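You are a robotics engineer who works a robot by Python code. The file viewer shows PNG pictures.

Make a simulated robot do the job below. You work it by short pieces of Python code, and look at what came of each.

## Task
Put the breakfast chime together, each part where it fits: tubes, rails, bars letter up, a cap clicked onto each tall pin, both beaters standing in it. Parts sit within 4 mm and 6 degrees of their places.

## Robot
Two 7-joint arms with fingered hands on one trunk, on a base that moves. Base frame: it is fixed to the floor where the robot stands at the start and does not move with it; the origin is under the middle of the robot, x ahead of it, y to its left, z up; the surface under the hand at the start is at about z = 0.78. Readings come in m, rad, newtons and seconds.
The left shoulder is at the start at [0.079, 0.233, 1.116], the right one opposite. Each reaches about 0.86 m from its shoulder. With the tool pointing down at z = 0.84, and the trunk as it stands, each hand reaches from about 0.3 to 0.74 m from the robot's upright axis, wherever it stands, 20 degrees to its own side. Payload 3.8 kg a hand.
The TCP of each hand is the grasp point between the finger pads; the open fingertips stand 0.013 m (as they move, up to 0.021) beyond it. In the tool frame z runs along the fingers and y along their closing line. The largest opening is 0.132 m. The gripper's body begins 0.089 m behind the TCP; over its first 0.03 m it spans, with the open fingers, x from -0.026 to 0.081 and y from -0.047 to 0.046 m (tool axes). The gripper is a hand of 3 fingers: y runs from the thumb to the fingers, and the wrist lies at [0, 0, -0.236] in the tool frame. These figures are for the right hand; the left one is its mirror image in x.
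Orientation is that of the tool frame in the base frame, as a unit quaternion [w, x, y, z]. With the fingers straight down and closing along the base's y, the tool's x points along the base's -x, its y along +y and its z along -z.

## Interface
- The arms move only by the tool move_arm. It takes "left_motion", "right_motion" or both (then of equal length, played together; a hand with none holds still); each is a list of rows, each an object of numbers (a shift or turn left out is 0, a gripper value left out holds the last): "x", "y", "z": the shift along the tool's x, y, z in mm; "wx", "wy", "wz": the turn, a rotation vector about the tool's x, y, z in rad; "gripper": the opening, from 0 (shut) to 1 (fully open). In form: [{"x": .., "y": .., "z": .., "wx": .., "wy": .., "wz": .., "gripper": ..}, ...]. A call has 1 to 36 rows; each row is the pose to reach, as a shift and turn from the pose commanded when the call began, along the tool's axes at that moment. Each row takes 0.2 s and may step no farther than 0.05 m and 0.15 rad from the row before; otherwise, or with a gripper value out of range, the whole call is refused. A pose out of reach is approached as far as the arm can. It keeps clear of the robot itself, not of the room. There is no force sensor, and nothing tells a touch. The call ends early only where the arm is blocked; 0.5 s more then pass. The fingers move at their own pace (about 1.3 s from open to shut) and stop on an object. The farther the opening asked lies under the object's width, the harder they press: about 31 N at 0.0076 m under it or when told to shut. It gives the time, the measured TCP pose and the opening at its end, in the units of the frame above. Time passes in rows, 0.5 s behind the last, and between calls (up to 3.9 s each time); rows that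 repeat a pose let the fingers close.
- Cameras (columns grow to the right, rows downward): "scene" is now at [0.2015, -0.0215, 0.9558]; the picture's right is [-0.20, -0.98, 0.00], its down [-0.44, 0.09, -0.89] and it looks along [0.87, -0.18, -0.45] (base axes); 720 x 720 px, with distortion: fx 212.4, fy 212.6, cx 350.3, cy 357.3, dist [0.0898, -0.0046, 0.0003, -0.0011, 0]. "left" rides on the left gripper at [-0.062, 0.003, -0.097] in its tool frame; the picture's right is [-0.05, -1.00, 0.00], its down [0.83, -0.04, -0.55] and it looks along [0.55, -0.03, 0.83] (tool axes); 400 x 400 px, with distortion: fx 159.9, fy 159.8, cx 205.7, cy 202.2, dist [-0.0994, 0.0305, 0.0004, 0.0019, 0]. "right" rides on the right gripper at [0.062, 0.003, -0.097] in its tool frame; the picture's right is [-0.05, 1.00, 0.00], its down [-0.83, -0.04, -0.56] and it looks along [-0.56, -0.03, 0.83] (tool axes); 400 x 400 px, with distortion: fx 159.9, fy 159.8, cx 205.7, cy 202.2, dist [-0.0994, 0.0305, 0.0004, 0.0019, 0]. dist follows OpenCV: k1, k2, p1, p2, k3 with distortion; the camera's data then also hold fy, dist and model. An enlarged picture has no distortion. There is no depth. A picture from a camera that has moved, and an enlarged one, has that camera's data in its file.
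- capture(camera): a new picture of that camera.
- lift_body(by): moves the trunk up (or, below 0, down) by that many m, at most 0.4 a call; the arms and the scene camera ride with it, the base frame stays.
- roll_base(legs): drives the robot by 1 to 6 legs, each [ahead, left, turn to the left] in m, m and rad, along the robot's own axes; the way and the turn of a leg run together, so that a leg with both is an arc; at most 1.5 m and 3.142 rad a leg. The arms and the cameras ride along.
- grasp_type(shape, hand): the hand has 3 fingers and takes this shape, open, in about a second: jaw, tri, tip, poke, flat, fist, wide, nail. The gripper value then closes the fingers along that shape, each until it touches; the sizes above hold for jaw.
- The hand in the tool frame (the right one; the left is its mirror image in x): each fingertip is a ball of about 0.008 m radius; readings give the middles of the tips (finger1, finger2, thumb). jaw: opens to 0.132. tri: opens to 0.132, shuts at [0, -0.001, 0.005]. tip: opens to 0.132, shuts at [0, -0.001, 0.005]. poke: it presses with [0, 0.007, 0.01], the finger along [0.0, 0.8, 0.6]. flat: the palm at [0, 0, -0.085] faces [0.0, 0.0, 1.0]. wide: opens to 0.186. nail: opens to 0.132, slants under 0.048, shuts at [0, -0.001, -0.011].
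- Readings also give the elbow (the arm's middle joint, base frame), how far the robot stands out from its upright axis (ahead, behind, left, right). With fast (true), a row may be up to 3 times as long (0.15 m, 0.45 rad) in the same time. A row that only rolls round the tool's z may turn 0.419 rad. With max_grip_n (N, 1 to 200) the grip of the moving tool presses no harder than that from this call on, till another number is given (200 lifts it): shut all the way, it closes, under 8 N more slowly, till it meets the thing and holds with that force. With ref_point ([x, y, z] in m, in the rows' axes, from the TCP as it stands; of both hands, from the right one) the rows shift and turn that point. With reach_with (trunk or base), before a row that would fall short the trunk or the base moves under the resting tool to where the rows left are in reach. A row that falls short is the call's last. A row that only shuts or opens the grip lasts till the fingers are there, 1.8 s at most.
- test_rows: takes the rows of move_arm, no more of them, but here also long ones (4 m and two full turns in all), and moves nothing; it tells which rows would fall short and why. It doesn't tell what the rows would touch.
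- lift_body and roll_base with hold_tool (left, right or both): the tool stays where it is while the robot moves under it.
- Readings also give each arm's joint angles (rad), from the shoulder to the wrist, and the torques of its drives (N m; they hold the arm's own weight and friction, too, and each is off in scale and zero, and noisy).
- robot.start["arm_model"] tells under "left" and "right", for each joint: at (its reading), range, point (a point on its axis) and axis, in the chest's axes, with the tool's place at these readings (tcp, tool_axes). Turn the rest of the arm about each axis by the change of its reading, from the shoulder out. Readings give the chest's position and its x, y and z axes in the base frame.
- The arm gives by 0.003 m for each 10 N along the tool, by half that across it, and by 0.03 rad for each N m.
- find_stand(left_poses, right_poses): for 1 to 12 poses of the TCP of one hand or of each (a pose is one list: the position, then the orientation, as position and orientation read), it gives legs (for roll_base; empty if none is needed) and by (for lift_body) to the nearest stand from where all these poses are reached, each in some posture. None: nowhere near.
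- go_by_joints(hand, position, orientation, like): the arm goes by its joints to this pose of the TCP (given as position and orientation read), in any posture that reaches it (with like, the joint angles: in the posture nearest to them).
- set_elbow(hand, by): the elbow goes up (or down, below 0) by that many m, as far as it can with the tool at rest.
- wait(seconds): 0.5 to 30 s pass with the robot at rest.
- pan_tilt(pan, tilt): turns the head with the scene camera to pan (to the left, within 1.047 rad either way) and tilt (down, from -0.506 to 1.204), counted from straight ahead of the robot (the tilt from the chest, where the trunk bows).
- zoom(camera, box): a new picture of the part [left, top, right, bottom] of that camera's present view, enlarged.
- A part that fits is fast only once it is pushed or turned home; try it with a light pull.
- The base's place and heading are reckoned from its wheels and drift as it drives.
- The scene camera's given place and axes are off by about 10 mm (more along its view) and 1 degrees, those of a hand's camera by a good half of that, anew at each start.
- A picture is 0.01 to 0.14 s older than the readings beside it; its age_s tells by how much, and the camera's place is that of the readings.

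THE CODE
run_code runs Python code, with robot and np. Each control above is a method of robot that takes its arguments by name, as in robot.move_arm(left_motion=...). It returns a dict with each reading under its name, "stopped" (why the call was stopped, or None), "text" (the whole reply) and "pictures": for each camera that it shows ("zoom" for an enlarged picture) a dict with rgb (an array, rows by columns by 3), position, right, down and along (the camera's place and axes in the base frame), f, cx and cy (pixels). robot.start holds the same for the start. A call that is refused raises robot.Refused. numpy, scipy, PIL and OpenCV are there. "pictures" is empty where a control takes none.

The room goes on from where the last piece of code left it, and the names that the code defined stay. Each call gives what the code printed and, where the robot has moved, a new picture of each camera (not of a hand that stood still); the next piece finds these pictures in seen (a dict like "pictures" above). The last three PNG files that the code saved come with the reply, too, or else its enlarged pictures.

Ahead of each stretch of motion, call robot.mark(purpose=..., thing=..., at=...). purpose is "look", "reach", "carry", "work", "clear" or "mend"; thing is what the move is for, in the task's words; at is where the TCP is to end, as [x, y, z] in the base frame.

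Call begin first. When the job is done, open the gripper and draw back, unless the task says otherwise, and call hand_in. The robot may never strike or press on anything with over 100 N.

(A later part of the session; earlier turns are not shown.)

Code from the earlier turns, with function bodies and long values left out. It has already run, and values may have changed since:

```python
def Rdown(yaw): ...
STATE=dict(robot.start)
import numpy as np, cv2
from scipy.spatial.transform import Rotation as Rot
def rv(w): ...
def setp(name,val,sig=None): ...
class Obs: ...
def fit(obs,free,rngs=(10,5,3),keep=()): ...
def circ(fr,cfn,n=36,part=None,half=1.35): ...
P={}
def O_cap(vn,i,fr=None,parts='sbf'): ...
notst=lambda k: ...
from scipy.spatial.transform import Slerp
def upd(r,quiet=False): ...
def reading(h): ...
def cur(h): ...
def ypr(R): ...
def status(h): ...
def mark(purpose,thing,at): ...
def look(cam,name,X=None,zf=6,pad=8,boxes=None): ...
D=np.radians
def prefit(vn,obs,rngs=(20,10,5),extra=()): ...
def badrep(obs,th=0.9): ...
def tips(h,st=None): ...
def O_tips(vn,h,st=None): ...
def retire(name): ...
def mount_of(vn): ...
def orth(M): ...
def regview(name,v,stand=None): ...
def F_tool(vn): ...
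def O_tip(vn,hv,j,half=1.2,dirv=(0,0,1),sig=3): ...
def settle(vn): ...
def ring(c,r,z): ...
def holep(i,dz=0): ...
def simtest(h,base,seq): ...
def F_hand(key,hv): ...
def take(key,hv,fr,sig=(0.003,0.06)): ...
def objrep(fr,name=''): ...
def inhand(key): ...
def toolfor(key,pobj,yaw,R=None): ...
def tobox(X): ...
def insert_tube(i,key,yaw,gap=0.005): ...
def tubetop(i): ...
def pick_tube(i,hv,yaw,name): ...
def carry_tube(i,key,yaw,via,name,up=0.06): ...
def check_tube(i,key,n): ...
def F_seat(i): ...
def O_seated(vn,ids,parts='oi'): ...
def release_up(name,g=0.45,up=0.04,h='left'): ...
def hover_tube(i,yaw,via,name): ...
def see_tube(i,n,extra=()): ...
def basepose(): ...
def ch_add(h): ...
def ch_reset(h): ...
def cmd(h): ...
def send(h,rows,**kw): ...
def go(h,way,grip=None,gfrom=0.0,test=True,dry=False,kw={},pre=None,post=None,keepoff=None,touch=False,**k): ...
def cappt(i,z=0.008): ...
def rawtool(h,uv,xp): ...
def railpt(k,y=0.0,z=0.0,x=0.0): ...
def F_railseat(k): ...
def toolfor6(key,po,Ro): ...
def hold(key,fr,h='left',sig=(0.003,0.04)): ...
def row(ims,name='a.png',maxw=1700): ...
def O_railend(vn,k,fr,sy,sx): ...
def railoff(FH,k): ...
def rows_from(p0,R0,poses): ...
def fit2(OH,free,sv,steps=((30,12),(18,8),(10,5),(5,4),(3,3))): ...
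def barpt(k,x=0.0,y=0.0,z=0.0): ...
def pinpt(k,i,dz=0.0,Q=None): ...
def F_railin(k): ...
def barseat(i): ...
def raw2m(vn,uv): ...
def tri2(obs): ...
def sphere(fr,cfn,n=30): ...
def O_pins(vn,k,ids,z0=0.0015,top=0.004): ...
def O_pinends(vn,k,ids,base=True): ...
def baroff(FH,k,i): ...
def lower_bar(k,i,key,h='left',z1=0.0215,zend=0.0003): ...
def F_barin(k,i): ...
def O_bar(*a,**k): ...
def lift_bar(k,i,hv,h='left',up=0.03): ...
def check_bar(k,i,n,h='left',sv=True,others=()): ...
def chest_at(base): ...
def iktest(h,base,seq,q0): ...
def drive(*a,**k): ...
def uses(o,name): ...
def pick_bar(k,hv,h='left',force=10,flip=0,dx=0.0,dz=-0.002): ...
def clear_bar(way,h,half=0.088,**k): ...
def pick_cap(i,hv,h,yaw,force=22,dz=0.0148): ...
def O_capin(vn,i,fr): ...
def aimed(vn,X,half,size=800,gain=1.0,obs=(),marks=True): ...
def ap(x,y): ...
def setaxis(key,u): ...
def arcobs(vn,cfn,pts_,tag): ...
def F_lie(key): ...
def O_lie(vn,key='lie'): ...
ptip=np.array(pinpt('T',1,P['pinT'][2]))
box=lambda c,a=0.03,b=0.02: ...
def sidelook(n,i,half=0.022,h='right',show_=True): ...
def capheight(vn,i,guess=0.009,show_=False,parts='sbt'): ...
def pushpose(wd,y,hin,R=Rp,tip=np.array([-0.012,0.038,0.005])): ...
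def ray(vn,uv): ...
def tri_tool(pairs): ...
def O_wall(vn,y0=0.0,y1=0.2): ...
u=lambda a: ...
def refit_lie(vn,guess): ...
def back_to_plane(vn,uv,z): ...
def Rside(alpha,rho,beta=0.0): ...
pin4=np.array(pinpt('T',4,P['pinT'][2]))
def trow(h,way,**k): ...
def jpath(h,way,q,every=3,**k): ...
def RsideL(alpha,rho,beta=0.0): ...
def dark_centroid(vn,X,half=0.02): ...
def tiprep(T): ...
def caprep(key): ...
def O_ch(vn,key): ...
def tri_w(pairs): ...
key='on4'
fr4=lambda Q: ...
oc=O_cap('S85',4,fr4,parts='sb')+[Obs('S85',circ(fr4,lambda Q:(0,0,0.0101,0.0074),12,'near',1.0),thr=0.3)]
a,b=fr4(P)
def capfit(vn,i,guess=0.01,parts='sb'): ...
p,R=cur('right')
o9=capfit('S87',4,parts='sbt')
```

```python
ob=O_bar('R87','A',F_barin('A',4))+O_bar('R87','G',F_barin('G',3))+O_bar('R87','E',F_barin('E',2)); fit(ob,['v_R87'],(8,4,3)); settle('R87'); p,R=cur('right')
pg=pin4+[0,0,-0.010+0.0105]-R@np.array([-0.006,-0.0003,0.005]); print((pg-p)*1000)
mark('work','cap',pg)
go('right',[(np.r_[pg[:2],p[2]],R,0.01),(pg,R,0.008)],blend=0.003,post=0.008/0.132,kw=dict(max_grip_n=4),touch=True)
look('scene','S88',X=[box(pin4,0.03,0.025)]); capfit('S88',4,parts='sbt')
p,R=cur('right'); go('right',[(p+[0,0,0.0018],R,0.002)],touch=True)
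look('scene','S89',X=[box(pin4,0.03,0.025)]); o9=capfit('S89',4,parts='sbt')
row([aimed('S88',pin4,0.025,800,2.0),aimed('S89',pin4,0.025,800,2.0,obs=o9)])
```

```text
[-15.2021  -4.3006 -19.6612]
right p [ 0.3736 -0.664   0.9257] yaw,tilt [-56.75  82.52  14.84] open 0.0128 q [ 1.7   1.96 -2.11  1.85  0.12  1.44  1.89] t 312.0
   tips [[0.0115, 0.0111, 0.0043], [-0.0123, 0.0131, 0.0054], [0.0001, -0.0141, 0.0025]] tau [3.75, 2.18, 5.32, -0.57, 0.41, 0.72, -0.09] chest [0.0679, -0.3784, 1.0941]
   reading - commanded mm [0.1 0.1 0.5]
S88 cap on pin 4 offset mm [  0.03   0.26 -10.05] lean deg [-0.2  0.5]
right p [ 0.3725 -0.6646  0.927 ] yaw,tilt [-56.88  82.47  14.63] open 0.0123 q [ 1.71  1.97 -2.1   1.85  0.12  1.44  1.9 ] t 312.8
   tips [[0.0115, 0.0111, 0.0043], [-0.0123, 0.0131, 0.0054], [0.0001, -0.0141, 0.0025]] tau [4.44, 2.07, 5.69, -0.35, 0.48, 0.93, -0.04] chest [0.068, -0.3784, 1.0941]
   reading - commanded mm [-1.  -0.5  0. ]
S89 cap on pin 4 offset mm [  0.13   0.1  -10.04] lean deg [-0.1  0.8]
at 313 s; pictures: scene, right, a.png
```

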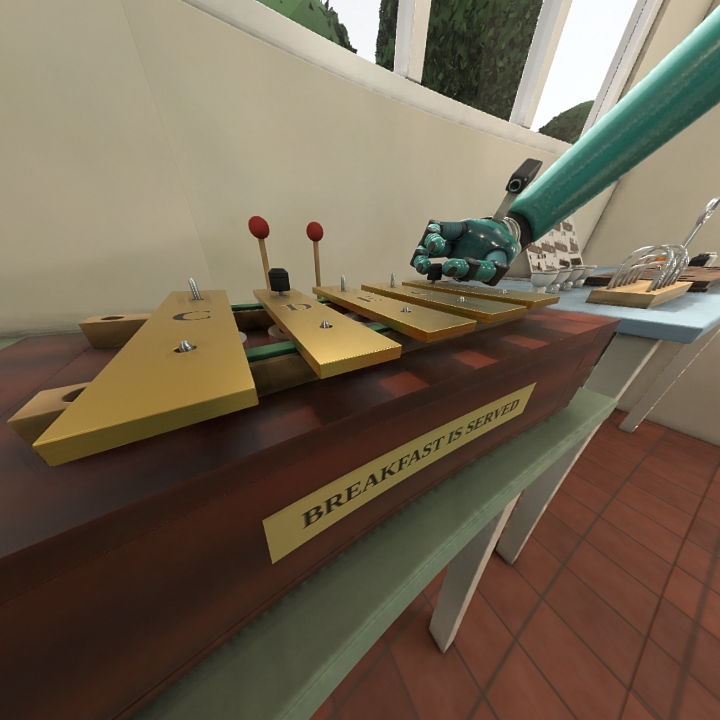

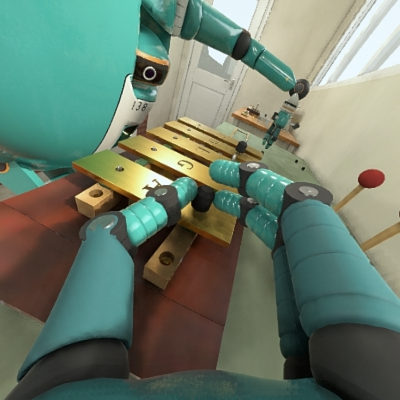

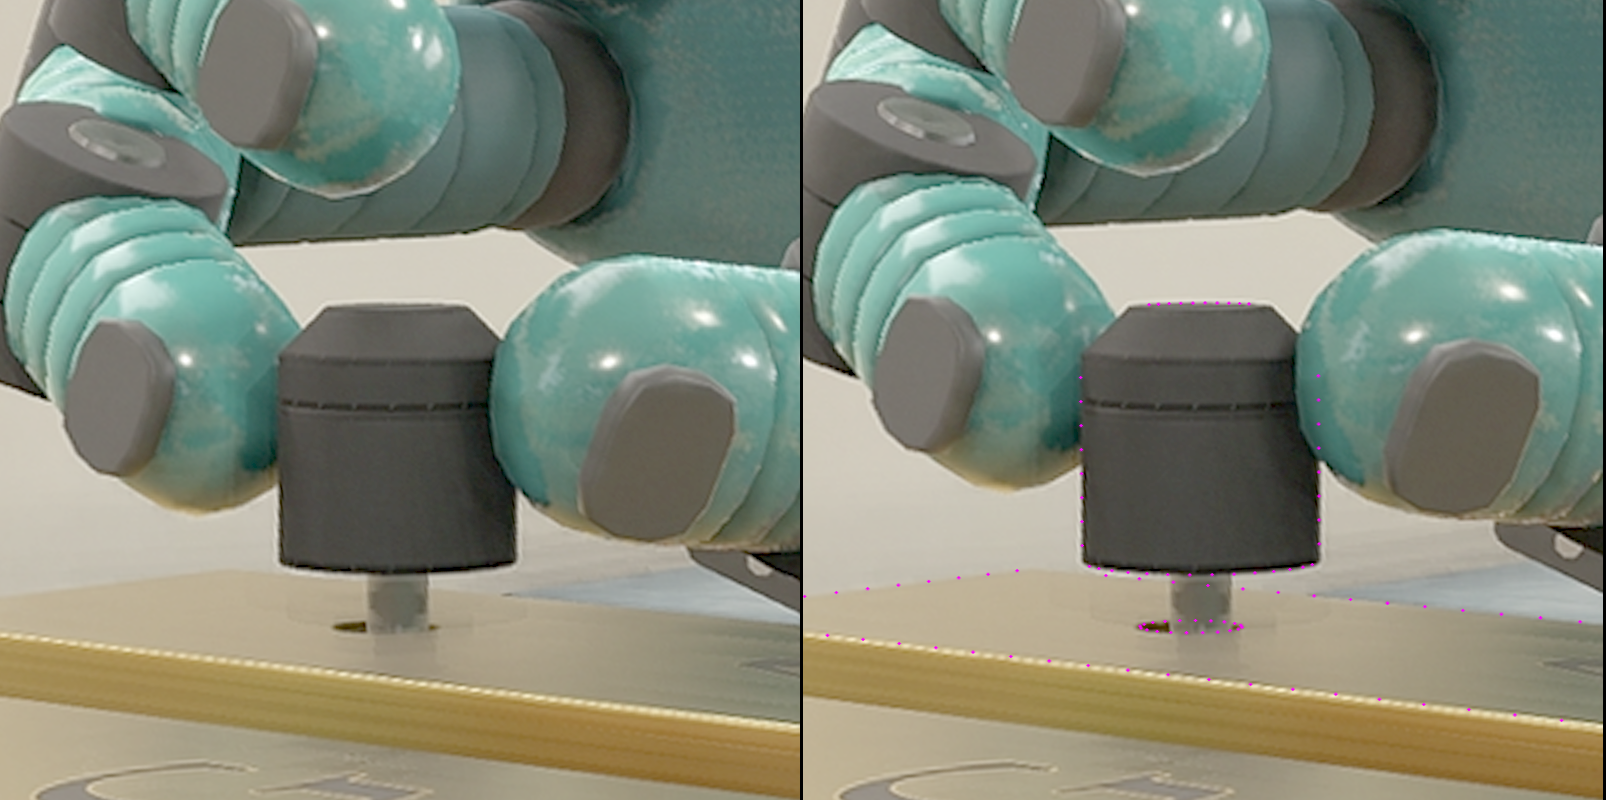

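```python
p,R=cur('right'); pr=p-R[:,2]*0.05+[0,0,0.06]; mark('clear','cap',pr)
go('right',[(p-R[:,2]*0.012+[0,0,0.012],R,0.015),(pr,R,0.03)],pre=0.018/0.132,blend=0.01)
look('scene','S90',X=[box(pin4,0.03,0.025),box(ptip,0.03,0.025)]); capfit('S90',4,parts='sbt'); capfit('S90',1,parts='sbt')
c0=np.array(cappt(0,0.009)); mark('reach','cap',c0)
upd(robot.grasp_type(shape='nail',hand='left')); status('left')
look('left','L90',X=[box(c0,0.03,0.015)])
o=O_cap('L90',0,parts='sbft'); row([aimed('L90',c0,0.03,800,1.8,obs=o)])
```

```text
right p [ 0.3823 -0.712   0.9929] yaw,tilt [-56.88  82.47  14.63] open 0.0187 q [ 1.74  2.09 -1.96  1.75  0.09  1.64  2.1 ] t 315.0
   tips [[0.0122, 0.0165, 0.0052], [-0.0125, 0.0163, 0.0055], [-0.0005, -0.0176, 0.0041]] tau [2.71, 1.04, 5.33, -0.94, 0.42, 0.69, -0.09] chest [0.068, -0.3784, 1.0941]
   reading - commanded mm [0.2 1.  0.4]
S90 cap on pin 4 offset mm [ 0.04  0.16 -9.99] lean deg [-0.2  0.2]
S90 cap on pin 1 offset mm [ 0.    0.08 -9.93] lean deg [-0.4  0.1]
left p [0.5695 0.0367 0.8333] yaw,tilt [-0.1  -0.   -0.11] open 0.13 q [ 1.79  1.26 -1.47  1.36 -1.42  1.36 -1.23] t 315.9
   tips [[-0.0118, 0.0697, 0.0056], [0.0117, 0.0696, 0.0061], [0.0, -0.0728, 0.0054]] tau [14.59, 6.38, 7.01, -0.02, -0.01, -0.07, -0.19] chest [0.068, -0.3784, 1.0941]
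at 316 s; pictures: scene, right, left, a.png
```

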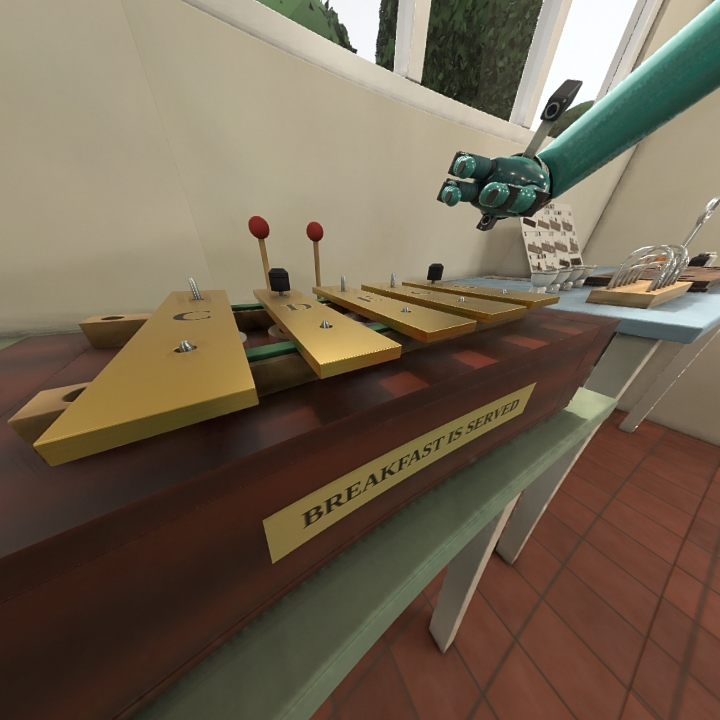

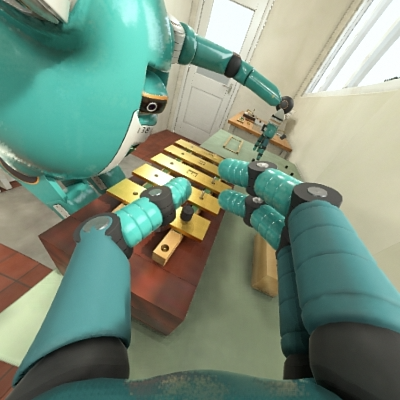

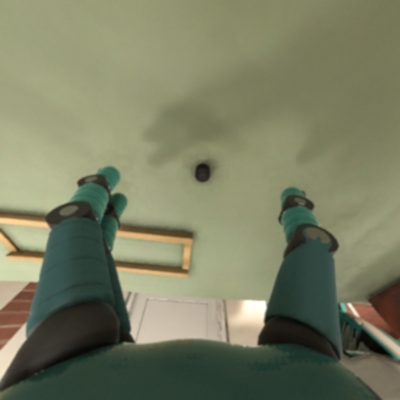

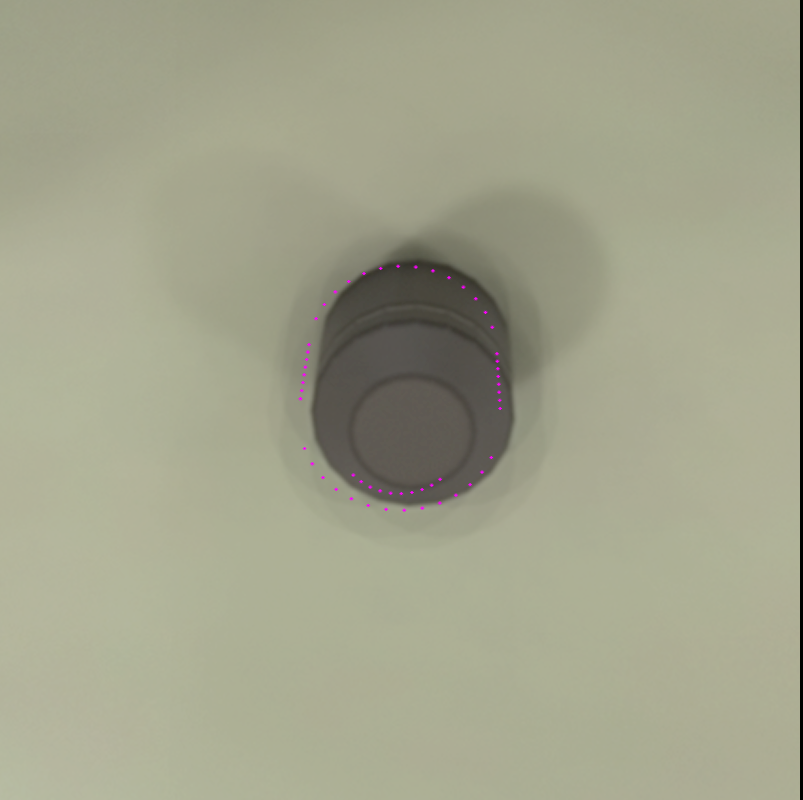

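```python
prefit('L90',o,(16,8,4,3)); print(P['v_L90']*1000); settle('L90')
Rg=Rdown(D(0))@rv([-0.025,0,0]); CIN=np.array([0,0.0014,-0.0117])
pg=c0+[0,0,0.0003]-Rg@CIN
go('left',[(pg+[0,0,0.024],Rg,0.006)],grip=0.026/0.132,kw=dict(max_grip_n=5))
look('left','L91',X=[box(c0,0.035,0.02)])
o=O_cap('L91',0,parts='sbft'); prefit('L91',o,(16,8,4,3)); print(P['v_L91']*1000); settle('L91'); p,R=cur('left'); print('cap in tool',(R.T@(c0-p)*1000).round(1))
row([aimed('L91',c0+[0,0,0.01],0.04,800,1.8,obs=o+O_tips('L91','left'))])
```

```text
[-0.7395 -1.0242  1.2813 -7.258  -1.5877 -0.9283]
left p [0.5681 0.0372 0.8034] yaw,tilt [ 0.24  1.38 -0.23] open 0.0397 q [ 1.75  1.24 -1.48  1.36 -1.47  1.31 -1.19] t 317.8
   tips [[-0.0119, 0.0217, -0.0114], [0.0118, 0.0207, -0.0113], [-0.0009, -0.0279, -0.012]] tau [15.13, 6.12, 7.15, -0.21, 0.04, 0.0, -0.23] chest [0.068, -0.3784, 1.0941]
   reading - commanded mm [-0.2  1.2  0.9]
[ 0.6431 -1.1528  0.2522 -5.7606  0.7477  0.5423]
cap in tool [ 0.   1.  12.9]
at 318 s; pictures: scene, left, a.png
```

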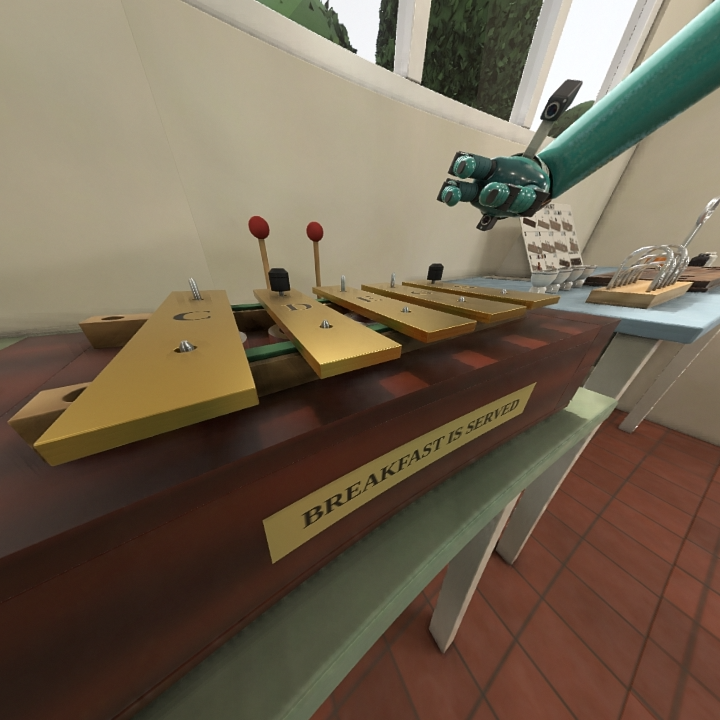

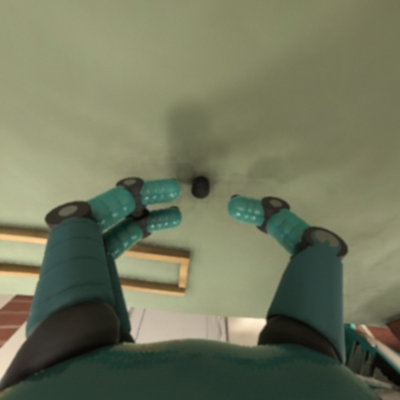

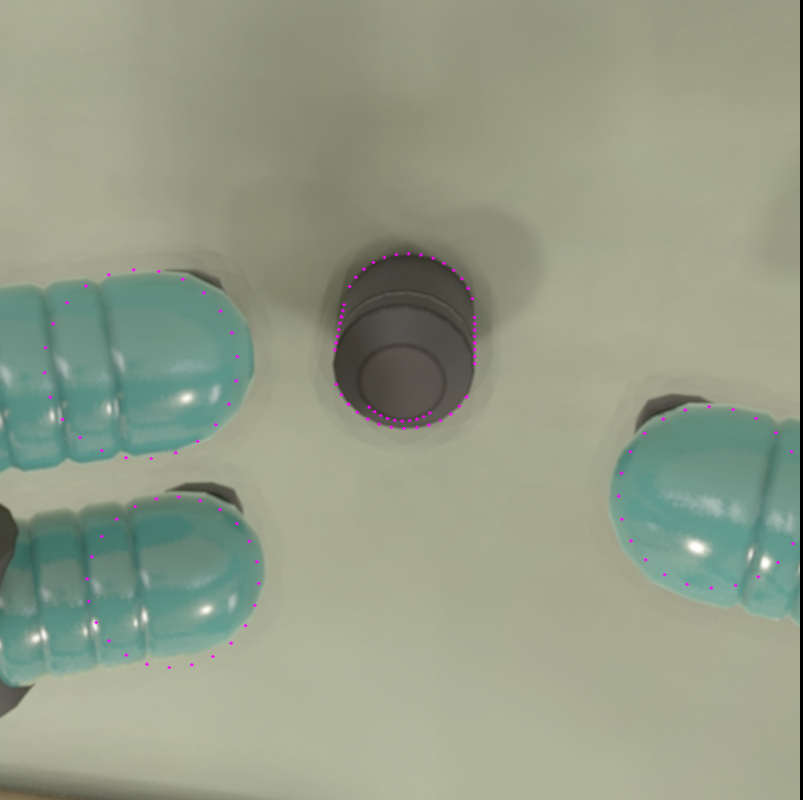

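```python
pg=c0+[0,0,0.0003]-Rg@CIN
go('left',[(pg+[0,0,0.008],Rg,0.012),(pg,Rg,0.006)],blend=0.004,post=0.0042/0.132,kw=dict(max_grip_n=5))
def capgrip(k,vn,h='left'):
    key='h_k%d'%k; hold(key,lambda Q:(np.array(cappt(k,0.0)),np.eye(3)),h); p,R=reading(h)
    look(h,vn,X=[box(p+[0,0,0.012],0.03,0.015)]); return key
key=capgrip(0,'L92'); im=aimed('L92',c0,0.03,800,1.8,obs=O_capin('L92',0,F_hand(key,'L92')))
print(STATE['left_opening']); assert 0.003<STATE['left_opening']<0.012
p,R=cur('left'); pin3=np.array(pinpt('T',3,P['pinT'][2])); mark('carry','cap',pin3)
go('left',[(p+[0,0,0.03],R,0.008)])
look('left','L93',X=[box(c0+[0,0,0.03],0.03,0.015)])
row([im,aimed('L93',c0+[0,0,0.03],0.03,800,1.8,obs=O_capin('L93',0,F_hand(key,'L93')))])
```

```text
left p [0.5692 0.0363 0.7788] yaw,tilt [ 0.24  1.38 -0.23] open 0.0084 q [ 1.71  1.22 -1.49  1.34 -1.48  1.27 -1.2 ] t 320.6
   tips [[-0.0127, 0.0095, -0.011], [0.0122, 0.0103, -0.0121], [-0.0008, -0.0131, -0.0127]] tau [14.68, 7.15, 6.86, -0.03, -0.06, -0.07, -0.17] chest [0.068, -0.3784, 1.0941]
   reading - commanded mm [0.9 0.2 0.5]
0.0084
left p [0.569  0.0361 0.8084] yaw,tilt [ 0.24  1.38 -0.23] open 0.0057 q [ 1.75  1.24 -1.47  1.36 -1.47  1.33 -1.19] t 322.1
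   tips [[-0.0127, 0.0095, -0.011], [0.0119, 0.0091, -0.0116], [0.0004, -0.0119, -0.0133]] tau [15.14, 6.93, 7.28, -0.11, 0.03, 0.03, -0.22] chest [0.0679, -0.3784, 1.0941]
   reading - commanded mm [0.6 0.  0.1]
at 322 s; pictures: scene, left, a.png
```

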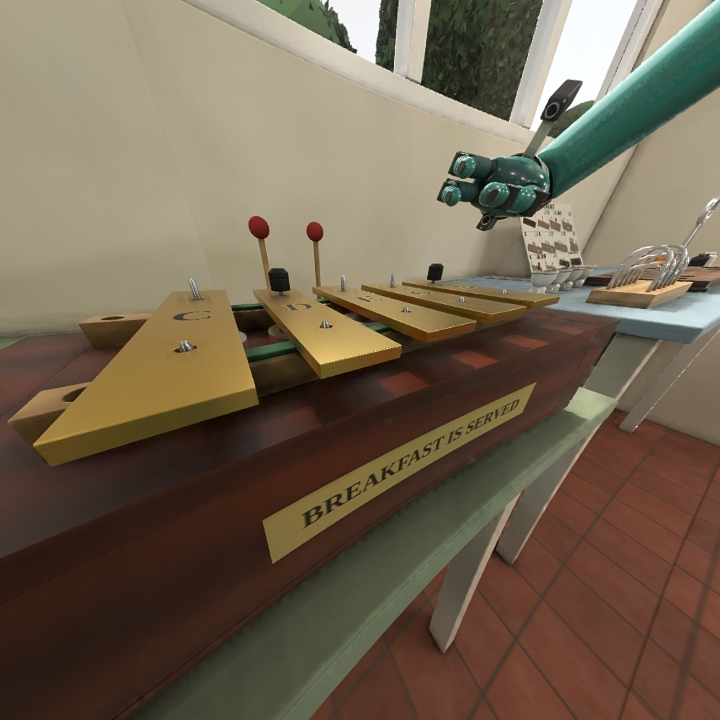

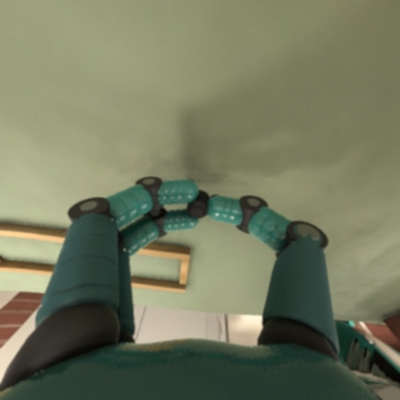

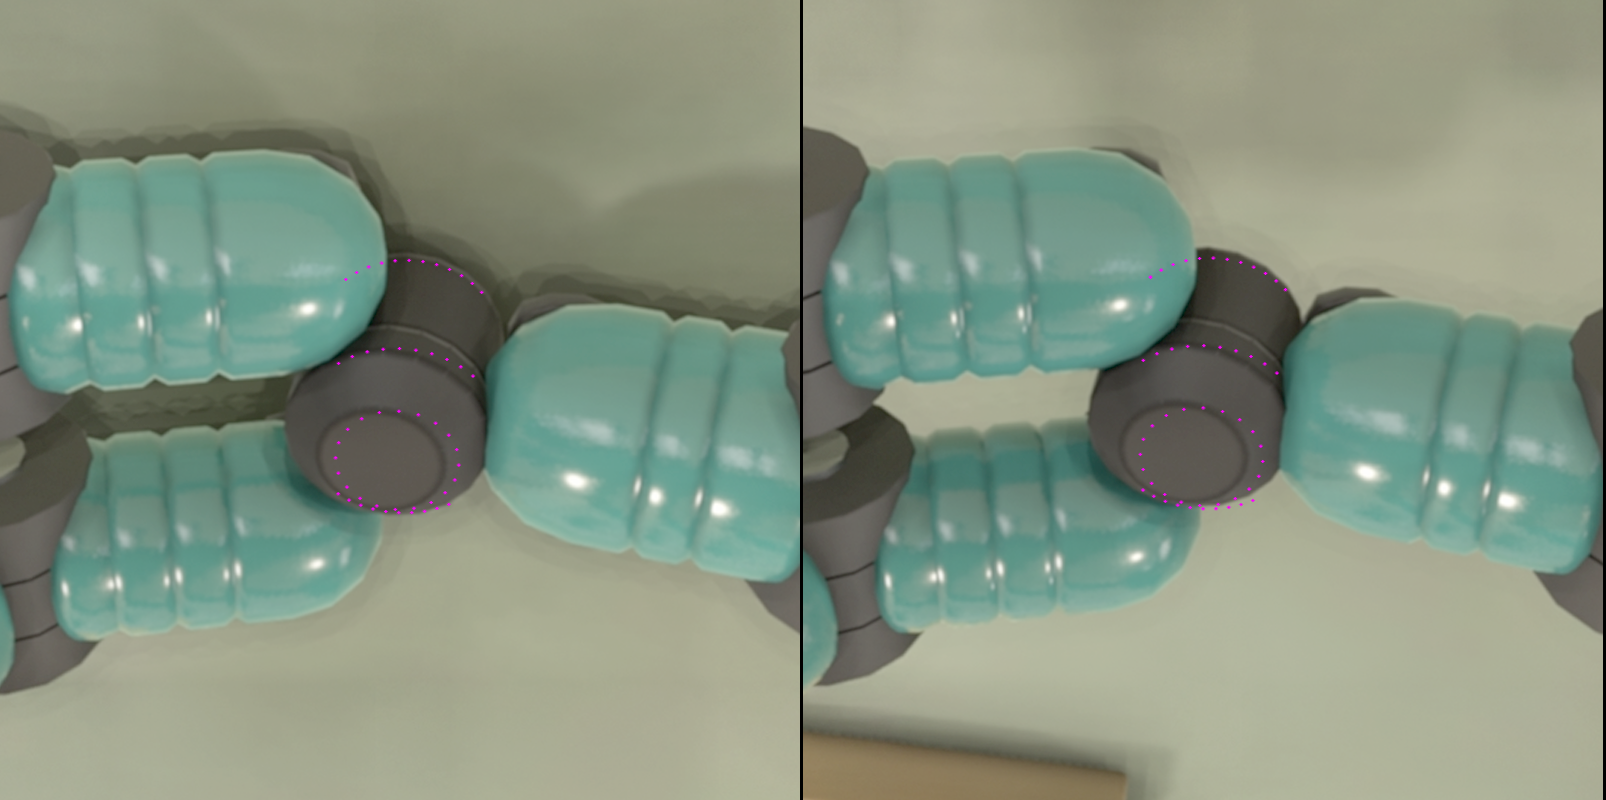

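```python
def fit_inhand(key,vn,k):
    o=O_capin(vn,k,F_hand(key,vn)); setp(key,P[key].copy(),[0.001,0.002,0.0006,0.06,0.03,0.001]); fit(o,[key],(12,8,4,3)); caprep(key); return o
o=fit_inhand(key,'L93',0)
def carry_cap(key,i,yaw,via,n,h='left',above=0.011):
    global ptip
    ptip=np.array(pinpt('T',i,P['pinT'][2])); pt_,Rt=toolfor(key,ptip+[0,0,above],yaw); print('to',pt_.round(4),ypr(Rt).round(1))
    p,R=cur(h); sl=Slerp([0,1],Rot.from_matrix([R,Rt]))
    way=[(np.array(v[0]),sl(v[1]).as_matrix() if np.isscalar(v[1]) else v[1]) for v in via]+[(pt_+[0,0,0.022],Rt,0.03),(pt_,Rt,0.015)]
    mark('carry','cap',pt_); go(h,way,blend=0.05,v=0.04); return hover_look(key,i,n,h)
def hover_look(key,i,n,h='left'):
    vh,vs=h[0].upper()+str(n),'S%d'%n; nb=[j for j in(i-1,i,i+1) if 0<=j<5]
    look(h,vh,X=[box(ptip+[0,0,0.005],0.04,0.03)]+[box(pinpt('T',j,0.02),0.028) for j in nb]+[box(pinpt('S',i,0.015),0.025)])
    look('scene',vs,X=[box(ptip+[0,0,0.005],0.045,0.03),box(pinpt('S',i,0.015),0.03)])
    ob=sum([O_bar(vh,'CDEGA'[j],F_barin('CDEGA'[j],j)) for j in nb],[])+O_pins(vh,'T',[i],z0=0.007)
    os_=O_pins(vs,'T',[i],z0=0.007)+O_bar(vs,'CDEGA'[i],F_barin('CDEGA'[i],i))
    fr=F_hand(key,vh); oc=O_capin(vh,0,fr)+O_cap(vs,0,fr,parts='sb')
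    fit(ob+os_,['v_'+vh,'v_'+vs],(12,8,4,3)); setp(key,P[key].copy(),[0.0015]*3+[0.05,0.05,0.001]); fit(ob+os_+oc,['v_'+vh,'v_'+vs,key],(12,8,4,3))
    print(P['v_'+vh]*1000,P['v_'+vs]*1000); caprep(key); pc,Rc=fr(P); print('cap-pin mm',((pc-ptip)*1000).round(2),'lean',np.degrees(Rc[:2,2]).round(1))
    row([aimed(vh,ptip+[0,0,0.008],0.03,800,2.2,obs=ob+oc),aimed(vs,ptip+[0,0,0.008],0.028,800,2.2,obs=os_+oc)]); return pc,vh
pc,vh=carry_cap(key,2,-60,[([0.54,-0.10,0.92],0.15),([0.43,-0.43,0.985],0.8)],94)
```

```text
h_k0 bottom mm [-0.1  0.7 -2.4] middle [  0.3   1.6 -10.3] axis [ 0.051  0.114 -0.992] rho 66.1 towards wrist 82.8
to [ 0.3919 -0.5488  0.9281] [-60.    5.8  -4.2]
left p [ 0.3913 -0.5481  0.9271] yaw,tilt [-59.81   5.81  -4.14] open 0.0052 q [ 2.32  0.05 -1.35  1.35 -1.4   1.6  -0.96] t 326.6
   tips [[-0.0117, 0.0094, -0.0105], [0.0119, 0.0091, -0.0116], [0.0004, -0.0119, -0.0133]] tau [13.11, 7.25, 6.88, -0.18, -0.15, -0.03, -0.16] chest [0.0664, -0.3785, 1.0958]
   reading - commanded mm [-0.6  0.7 -0.9]
[-0.3094 -0.3031 -0.7576 -0.4429  0.867   2.1844] [-0.8566  0.0859  2.7147  3.7629  2.9334  4.6125]
h_k0 bottom mm [-1.1  1.4 -3.3] middle [ -0.8   2.1 -11.2] axis [ 0.035  0.093 -0.995] rho 69.6 towards wrist 84.3
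cap-pin mm [ 0.41 -0.7  11.46] lean [-0.4 -1.4]
at 327 s; pictures: scene, left, a.png
```

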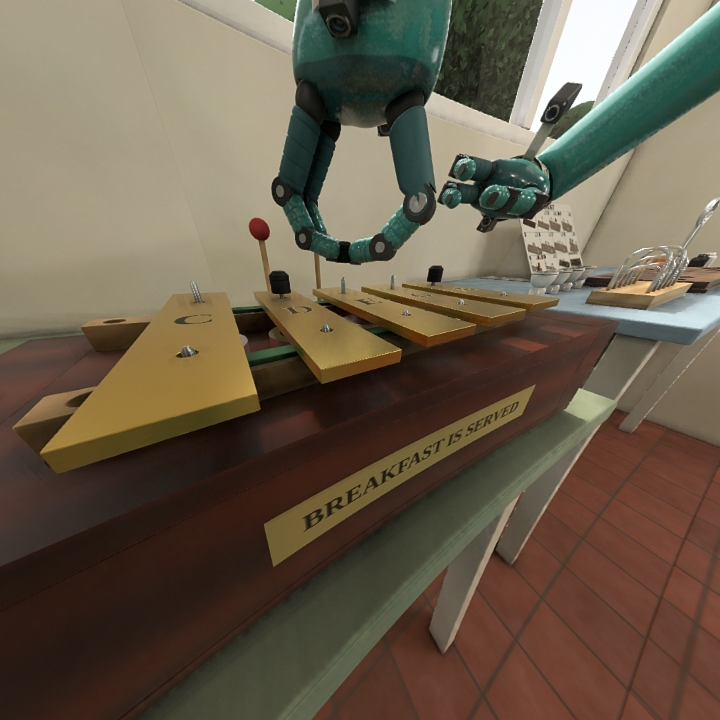

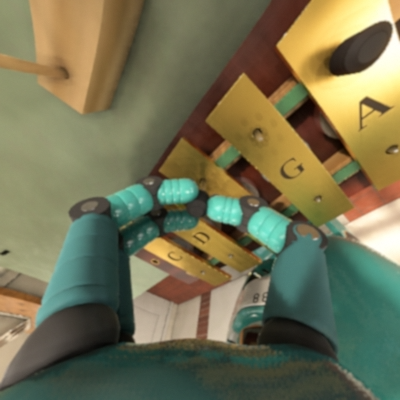

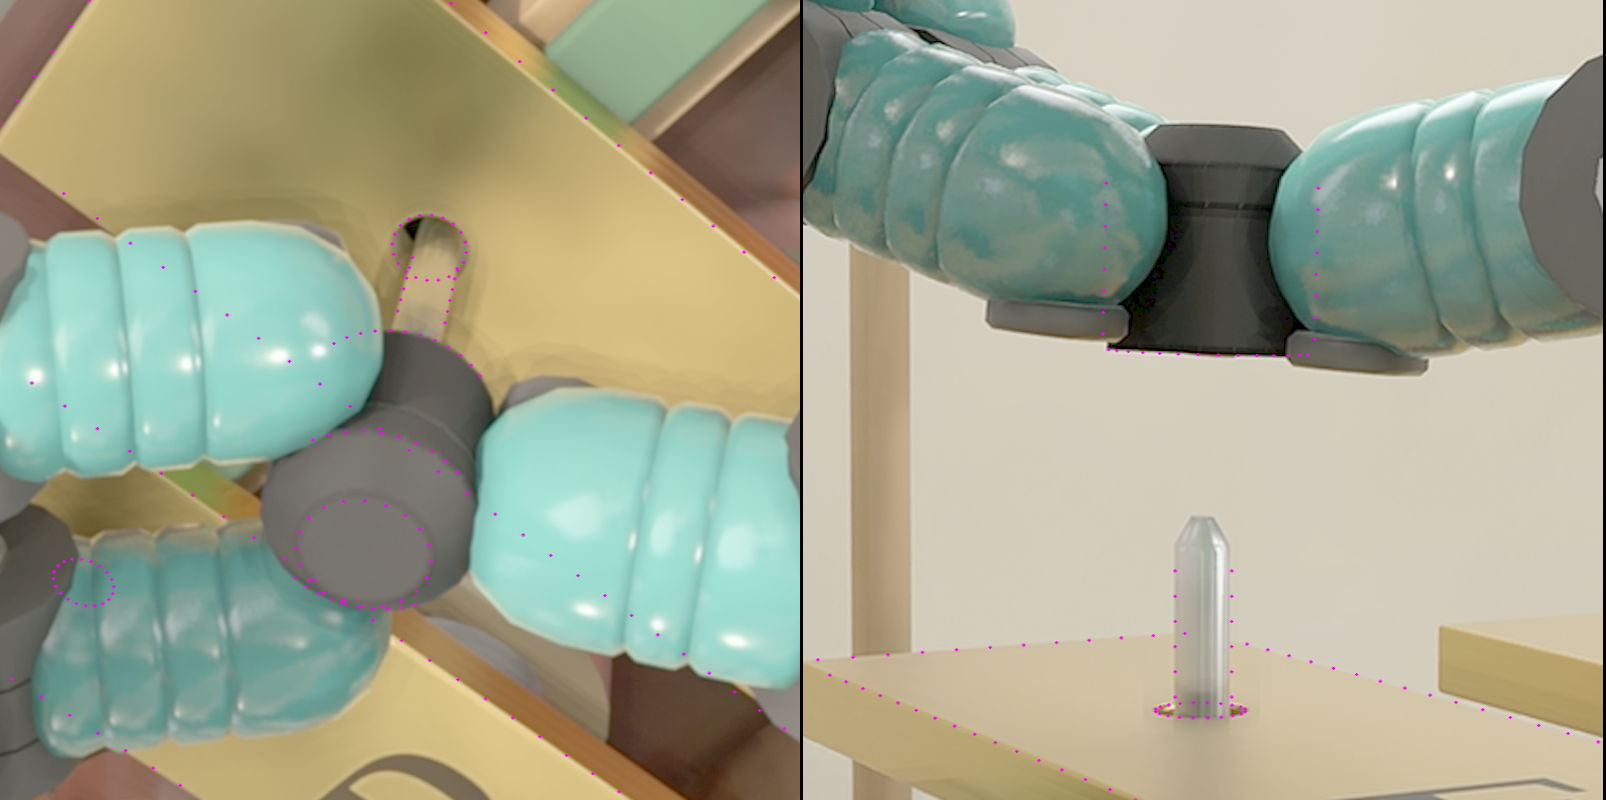

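```python
NAIL=np.array([0,-0.0147,-0.0032])
def thread_cap(pc,vh,i,yaw,n,h='left'):
    settle(vh); p,R=cur(h); dlt=ptip-pc; pe=p+dlt+[0,0,-0.0094]; mark('carry','cap',pe)
    go(h,[(p+[dlt[0],dlt[1],dlt[2]+0.004],R,0.008),(pe,R,0.005)],blend=0.003,touch=True)
    vs='S%d'%n; look('scene',vs,X=[box(ptip,0.035,0.025),box(pinpt('S',i,0.015),0.03)]); o9=capfit(vs,i,0.0087,parts='sbt'); im=aimed(vs,ptip+[0,0,0.003],0.028,800,2.0,obs=o9)
    if not P['on%d'%i][2]<-0.0075: row([im]); print('NOT DOWN'); return None
    Rn=Rdown(D(yaw))@rv([-0.025,0,0]); ph=ptip+[0,0,0.0073+0.0025]-Rn@NAIL
    pc_,Rc_=cmd(h); off=pc_-pe; print('offset cmd-true',(off*1000).round(1))
    mark('work','cap',ph)
    go(h,[(np.r_[pe[:2],ph[2]]+off,Rn,0.012),(ph+off,Rn,0.012)],pre=0.0145/0.132,blend=0.003,keepoff=False,kw=dict(max_grip_n=60))
    vs='S%d'%(n+1); vh2=h[0].upper()+str(n+1); look('scene',vs,X=[box(ptip,0.035,0.03),box(pinpt('S',i,0.015),0.03)]); o9=capfit(vs,i,0.0087,parts='sbt')
    look(h,vh2,X=[box(ptip+[0,0,0.005],0.04,0.03)]); 
    row([aimed(vh2,ptip+[0,0,0.008],0.028,800,2.0),aimed(vs,ptip+[0,0,0.005],0.028,800,2.0,obs=o9)]); return ph
ph=thread_cap(pc,vh,2,-60,95)
```

```text
left p [ 0.3922 -0.5479  0.907 ] yaw,tilt [-59.81   5.81  -4.14] open 0.0051 q [ 2.29  0.04 -1.38  1.36 -1.42  1.57 -0.95] t 328.2
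   tips [[-0.0116, 0.0101, -0.0111], [0.0119, 0.0091, -0.0116], [-0.0001, -0.0122, -0.0129]] tau [13.74, 6.77, 7.14, -0.42, 0.03, 0.11, -0.2] chest [0.0663, -0.3785, 1.0958]
   reading - commanded mm [ 0.7  0.2 -0.1]
S95 cap on pin 2 offset mm [ 0.25  0.35 -8.57] lean deg [ 0.6 -1.8]
offset cmd-true [0.5 0.1 0.3]
left p [ 0.4057 -0.5415  0.9275] yaw,tilt [-60.1    0.75  -1.23] open 0.0136 q [ 2.27  0.13 -1.34  1.39 -1.38  1.53 -1.02] t 330.6
   tips [[-0.0121, 0.0154, -0.01], [0.012, 0.0151, -0.0112], [0.0007, -0.0161, -0.0118]] tau [14.48, 6.66, 6.98, -0.11, 0.04, -0.03, -0.14] chest [0.0668, -0.3771, 1.0966]
   reading - commanded mm [-0.  -0.2  0.6]
S96 cap on pin 2 offset mm [ 0.68  0.39 -8.7 ] lean deg [-0.1 -0. ]
at 331 s; pictures: scene, left, a.png
```

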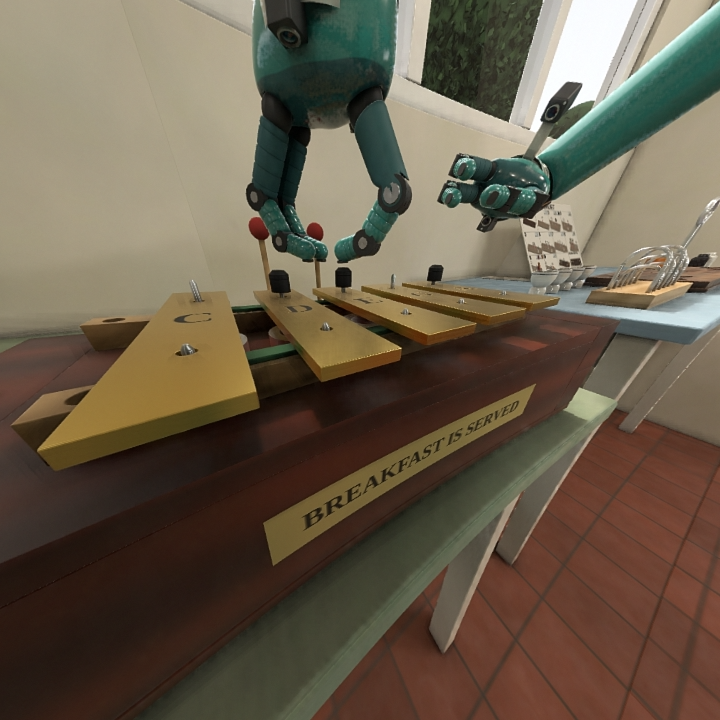

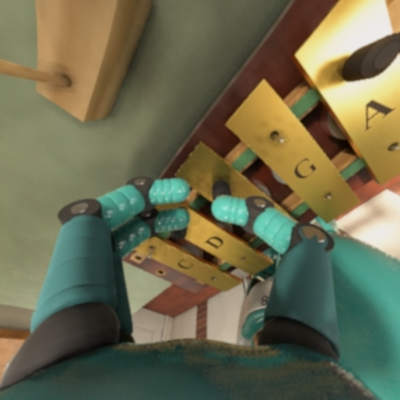

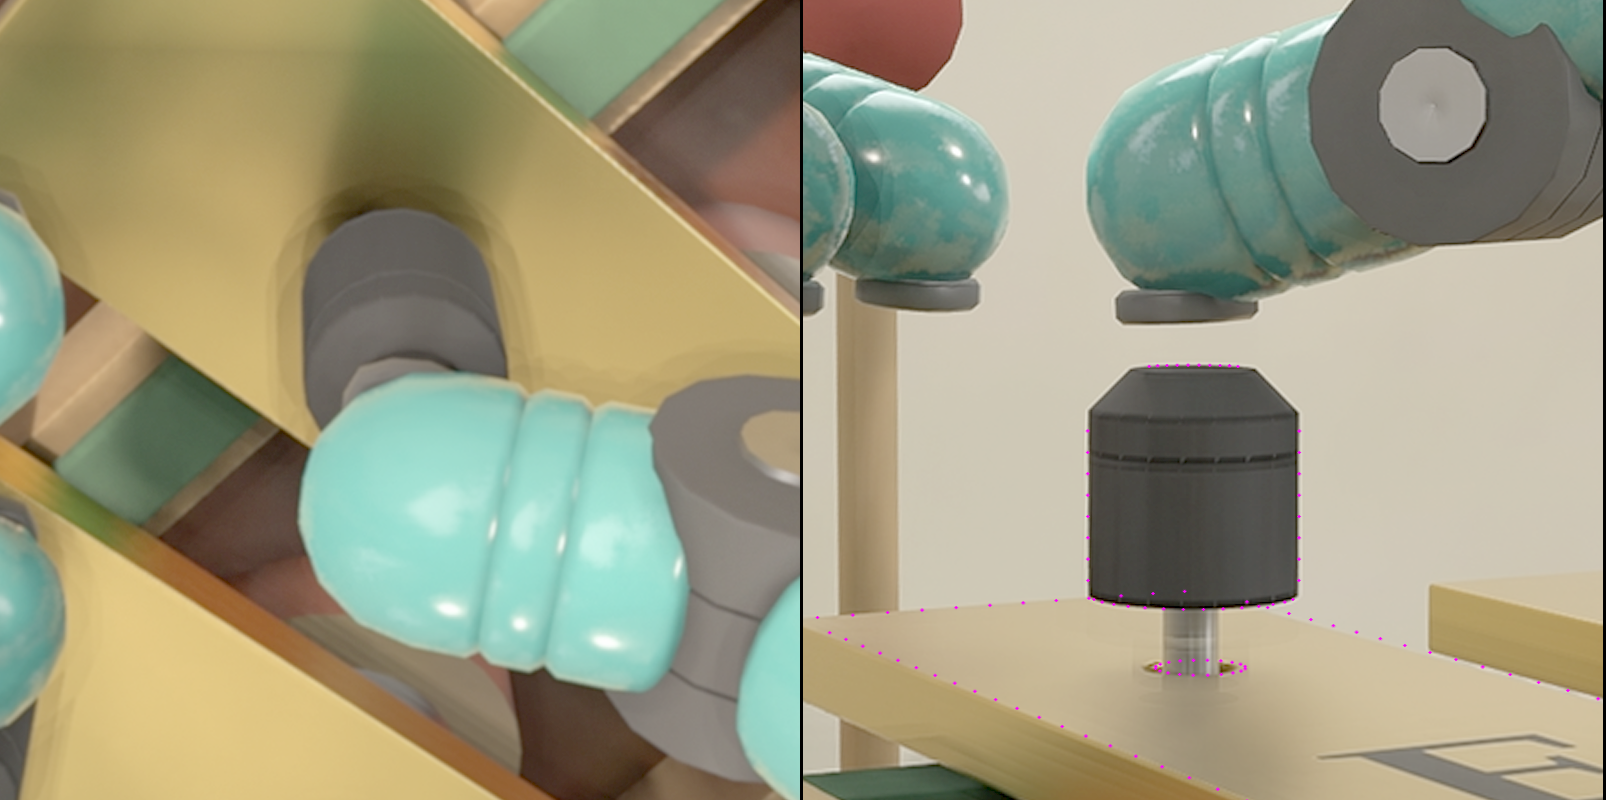

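```python
def press_cap(i,n,gap,h='left'):
    p,R=cur(h); pc0,Rc0=cmd(h); mark('work','cap',p-[0,0,gap+0.0082])
    go(h,[(p+[0,0,-gap-0.0082],R,0.003)],touch=True)
    vs='S%d'%n; look('scene',vs,X=[box(ptip,0.035,0.03),box(pinpt('S',i,0.015),0.03)]); o9=capfit(vs,i,0.0098); im=aimed(vs,ptip+[0,0,0.003],0.022,560,2.0,obs=o9)
    if not P['on%d'%i][2]<-0.0095: row([im]); print('NOT HOME'); return False
    sh=Rc0[:,1]*np.array([1,1,0])*(0.0013-NAIL[1]); top=pc0+[0,0,0.0025-gap]; pg=top-sh+[0,0,-0.0188]
    go(h,[(top,Rc0,0.012),(top-sh,Rc0,0.012),(pg,Rc0,0.01)],keepoff=False,blend=0.003,post=0.004/0.132,kw=dict(max_grip_n=5),touch=True)
    vs='S%d'%(n+1); look('scene',vs,X=[box(ptip,0.035,0.03),box(pinpt('S',i,0.015),0.03)]); capfit(vs,i,0.01,parts='sbt'); im2=aimed(vs,ptip+[0,0,0.003],0.022,560,2.0)
    p,R=cur(h); go(h,[(p+[0,0,0.002],R,0.002)],touch=True)
    vs='S%d'%(n+2); look('scene',vs,X=[box(ptip,0.035,0.03),box(pinpt('S',i,0.015),0.03)]); o9=capfit(vs,i,0.01,parts='sbt')
    row([im,im2,aimed(vs,ptip+[0,0,0.003],0.022,560,2.0,obs=o9)]); return True
press_cap(2,97,0.0033)
```

```text
left p [ 0.4042 -0.543   0.9201] yaw,tilt [-60.26   0.45  -1.06] open 0.0153 q [ 2.26  0.13 -1.35  1.39 -1.39  1.52 -1.01] t 332.3
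   tips [[-0.0121, 0.0154, -0.01], [0.012, 0.0151, -0.0112], [-0.0004, -0.015, -0.013]] tau [11.0, 5.77, 4.02, -0.56, -0.51, -0.09, -0.22] chest [0.0657, -0.3787, 1.0949]
   reading - commanded mm [-1.5 -1.7  4.7]
S97 cap on pin 2 offset mm [ 0.7   0.56 -9.92] lean deg [-0.1  0.1]
left p [ 0.3929 -0.5493  0.9069] yaw,tilt [-60.2    0.69  -1.33] open 0.0076 q [ 2.25  0.1  -1.36  1.41 -1.4   1.5  -0.97] t 334.8
   tips [[-0.0121, 0.0101, -0.011], [0.0118, 0.0105, -0.0112], [0.0004, -0.0134, -0.0125]] tau [14.25, 6.87, 7.12, -0.56, -0.29, 0.16, -0.18] chest [0.0662, -0.379, 1.0949]
   reading - commanded mm [ 1.  -0.1 -0.4]
S98 cap on pin 2 offset mm [ 0.35  0.37 -9.88] lean deg [-0.3 -0.1]
left p [ 0.3919 -0.5489  0.9085] yaw,tilt [-60.2    0.69  -1.33] open 0.0072 q [ 2.26  0.1  -1.36  1.41 -1.4   1.51 -0.97] t 335.4
   tips [[-0.0121, 0.0101, -0.011], [0.0118, 0.0105, -0.0112], [0.0004, -0.0134, -0.0125]] tau [14.63, 6.61, 7.74, -0.68, -0.17, 0.03, -0.17] chest [0.0666, -0.3791, 1.097]
   reading - commanded mm [ 0.   0.3 -0.8]
S99 cap on pin 2 offset mm [  0.83   0.72 -10.29] lean deg [ 3.  -1.8]
at 335 s; pictures: scene, left, a.png
```

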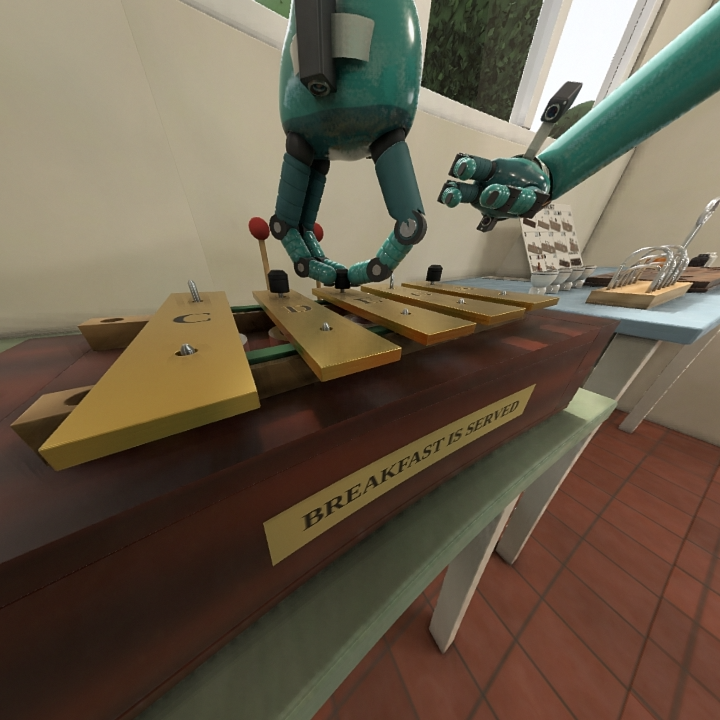

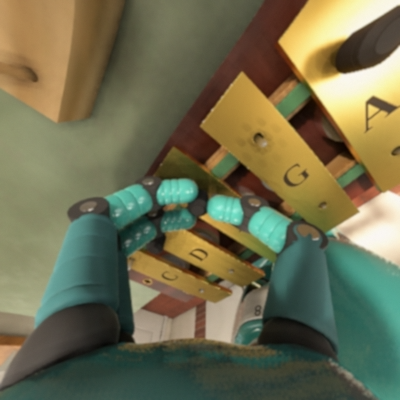

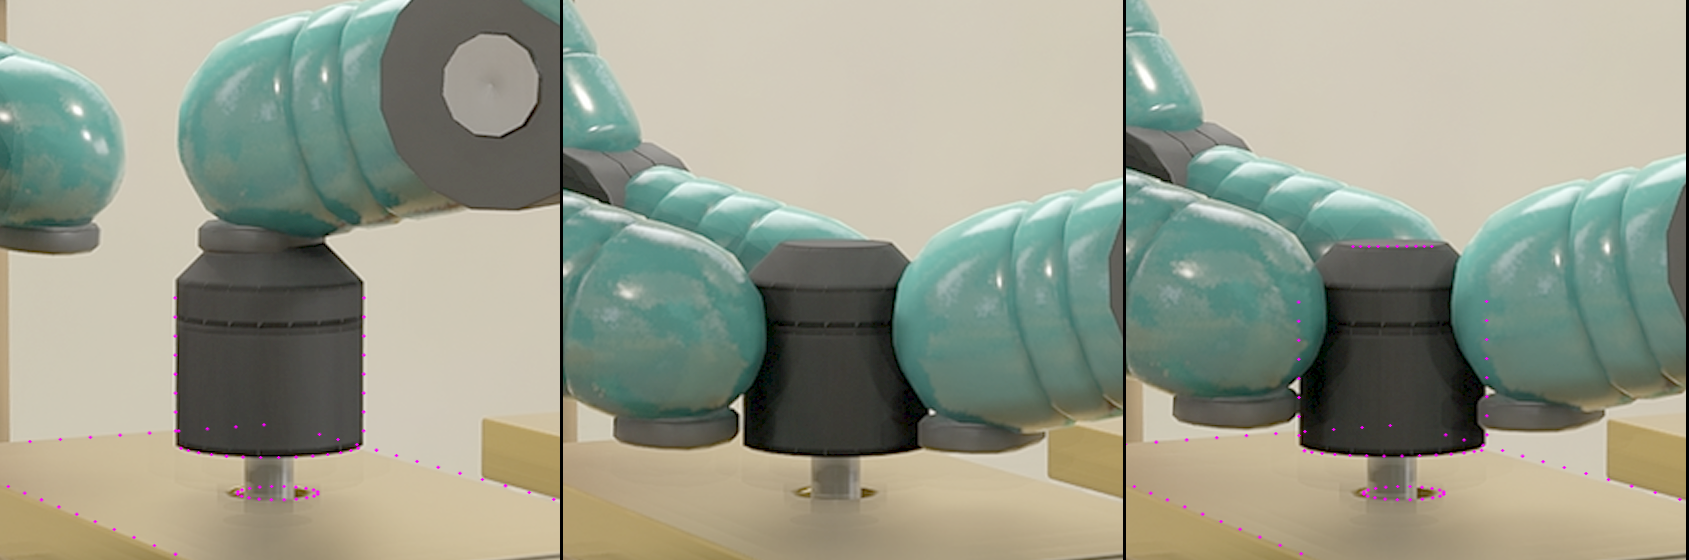

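```python
print(P['st_A'],P['st_B'],STATE['stands out'],STATE['robot x, y, heading'])
p,R=cur('left'); pe=np.array([0.63,-0.02,0.92]); mark('reach','cap',np.array(cappt(1,0.0)))
way=[(p+[0,0,0.045],R,0.02),(np.array([0.45,-0.38,0.985]),Rdown(D(-10))),(pe,Rdown(D(95)))]
go('left',way,pre=0.018/0.132,gfrom=1.2,grip=0.028/0.132,kw=dict(max_grip_n=20),v=0.045,w=0.145)
look('scene','S100',X=[box(pinpt('T',i,0.02),0.03,0.025) for i in range(5)])
for i in(1,2,4): capfit('S100',i,parts='sbt')
```

```text
[-0.0004 -0.0024 -0.0012] [-0.0007 -0.0037 -0.0018] [0.432, 0.28, 0.314, 0.646] [0.0341, -0.3839, 0.132]
left p [ 0.6301 -0.0202  0.9199] yaw,tilt [95.16  0.08 -0.08] open 0.0263 q [ 2.01  1.04 -1.52  1.06 -1.34  1.53  0.41] t 341.5
   tips [[-0.0119, 0.022, -0.0117], [0.0122, 0.0229, -0.0108], [0.0005, -0.0221, -0.0122]] tau [16.3, 5.51, 6.07, -0.1, -0.11, -0.12, -0.25] chest [0.0667, -0.3784, 1.0963]
   reading - commanded mm [ 0.2 -0.1 -0.2]
S100 cap on pin 1 offset mm [ 0.19  0.3  -9.92] lean deg [-0.3  0.1]
S100 cap on pin 2 offset mm [ 0.95  0.92 -9.85] lean deg [-0.3  0.2]
S100 cap on pin 4 offset mm [  1.27   1.07 -10.03] lean deg [-0.1  0.6]
at 342 s; pictures: scene, left, 2648_zoom.png, 2649_zoom.png, 2650_zoom.png
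```

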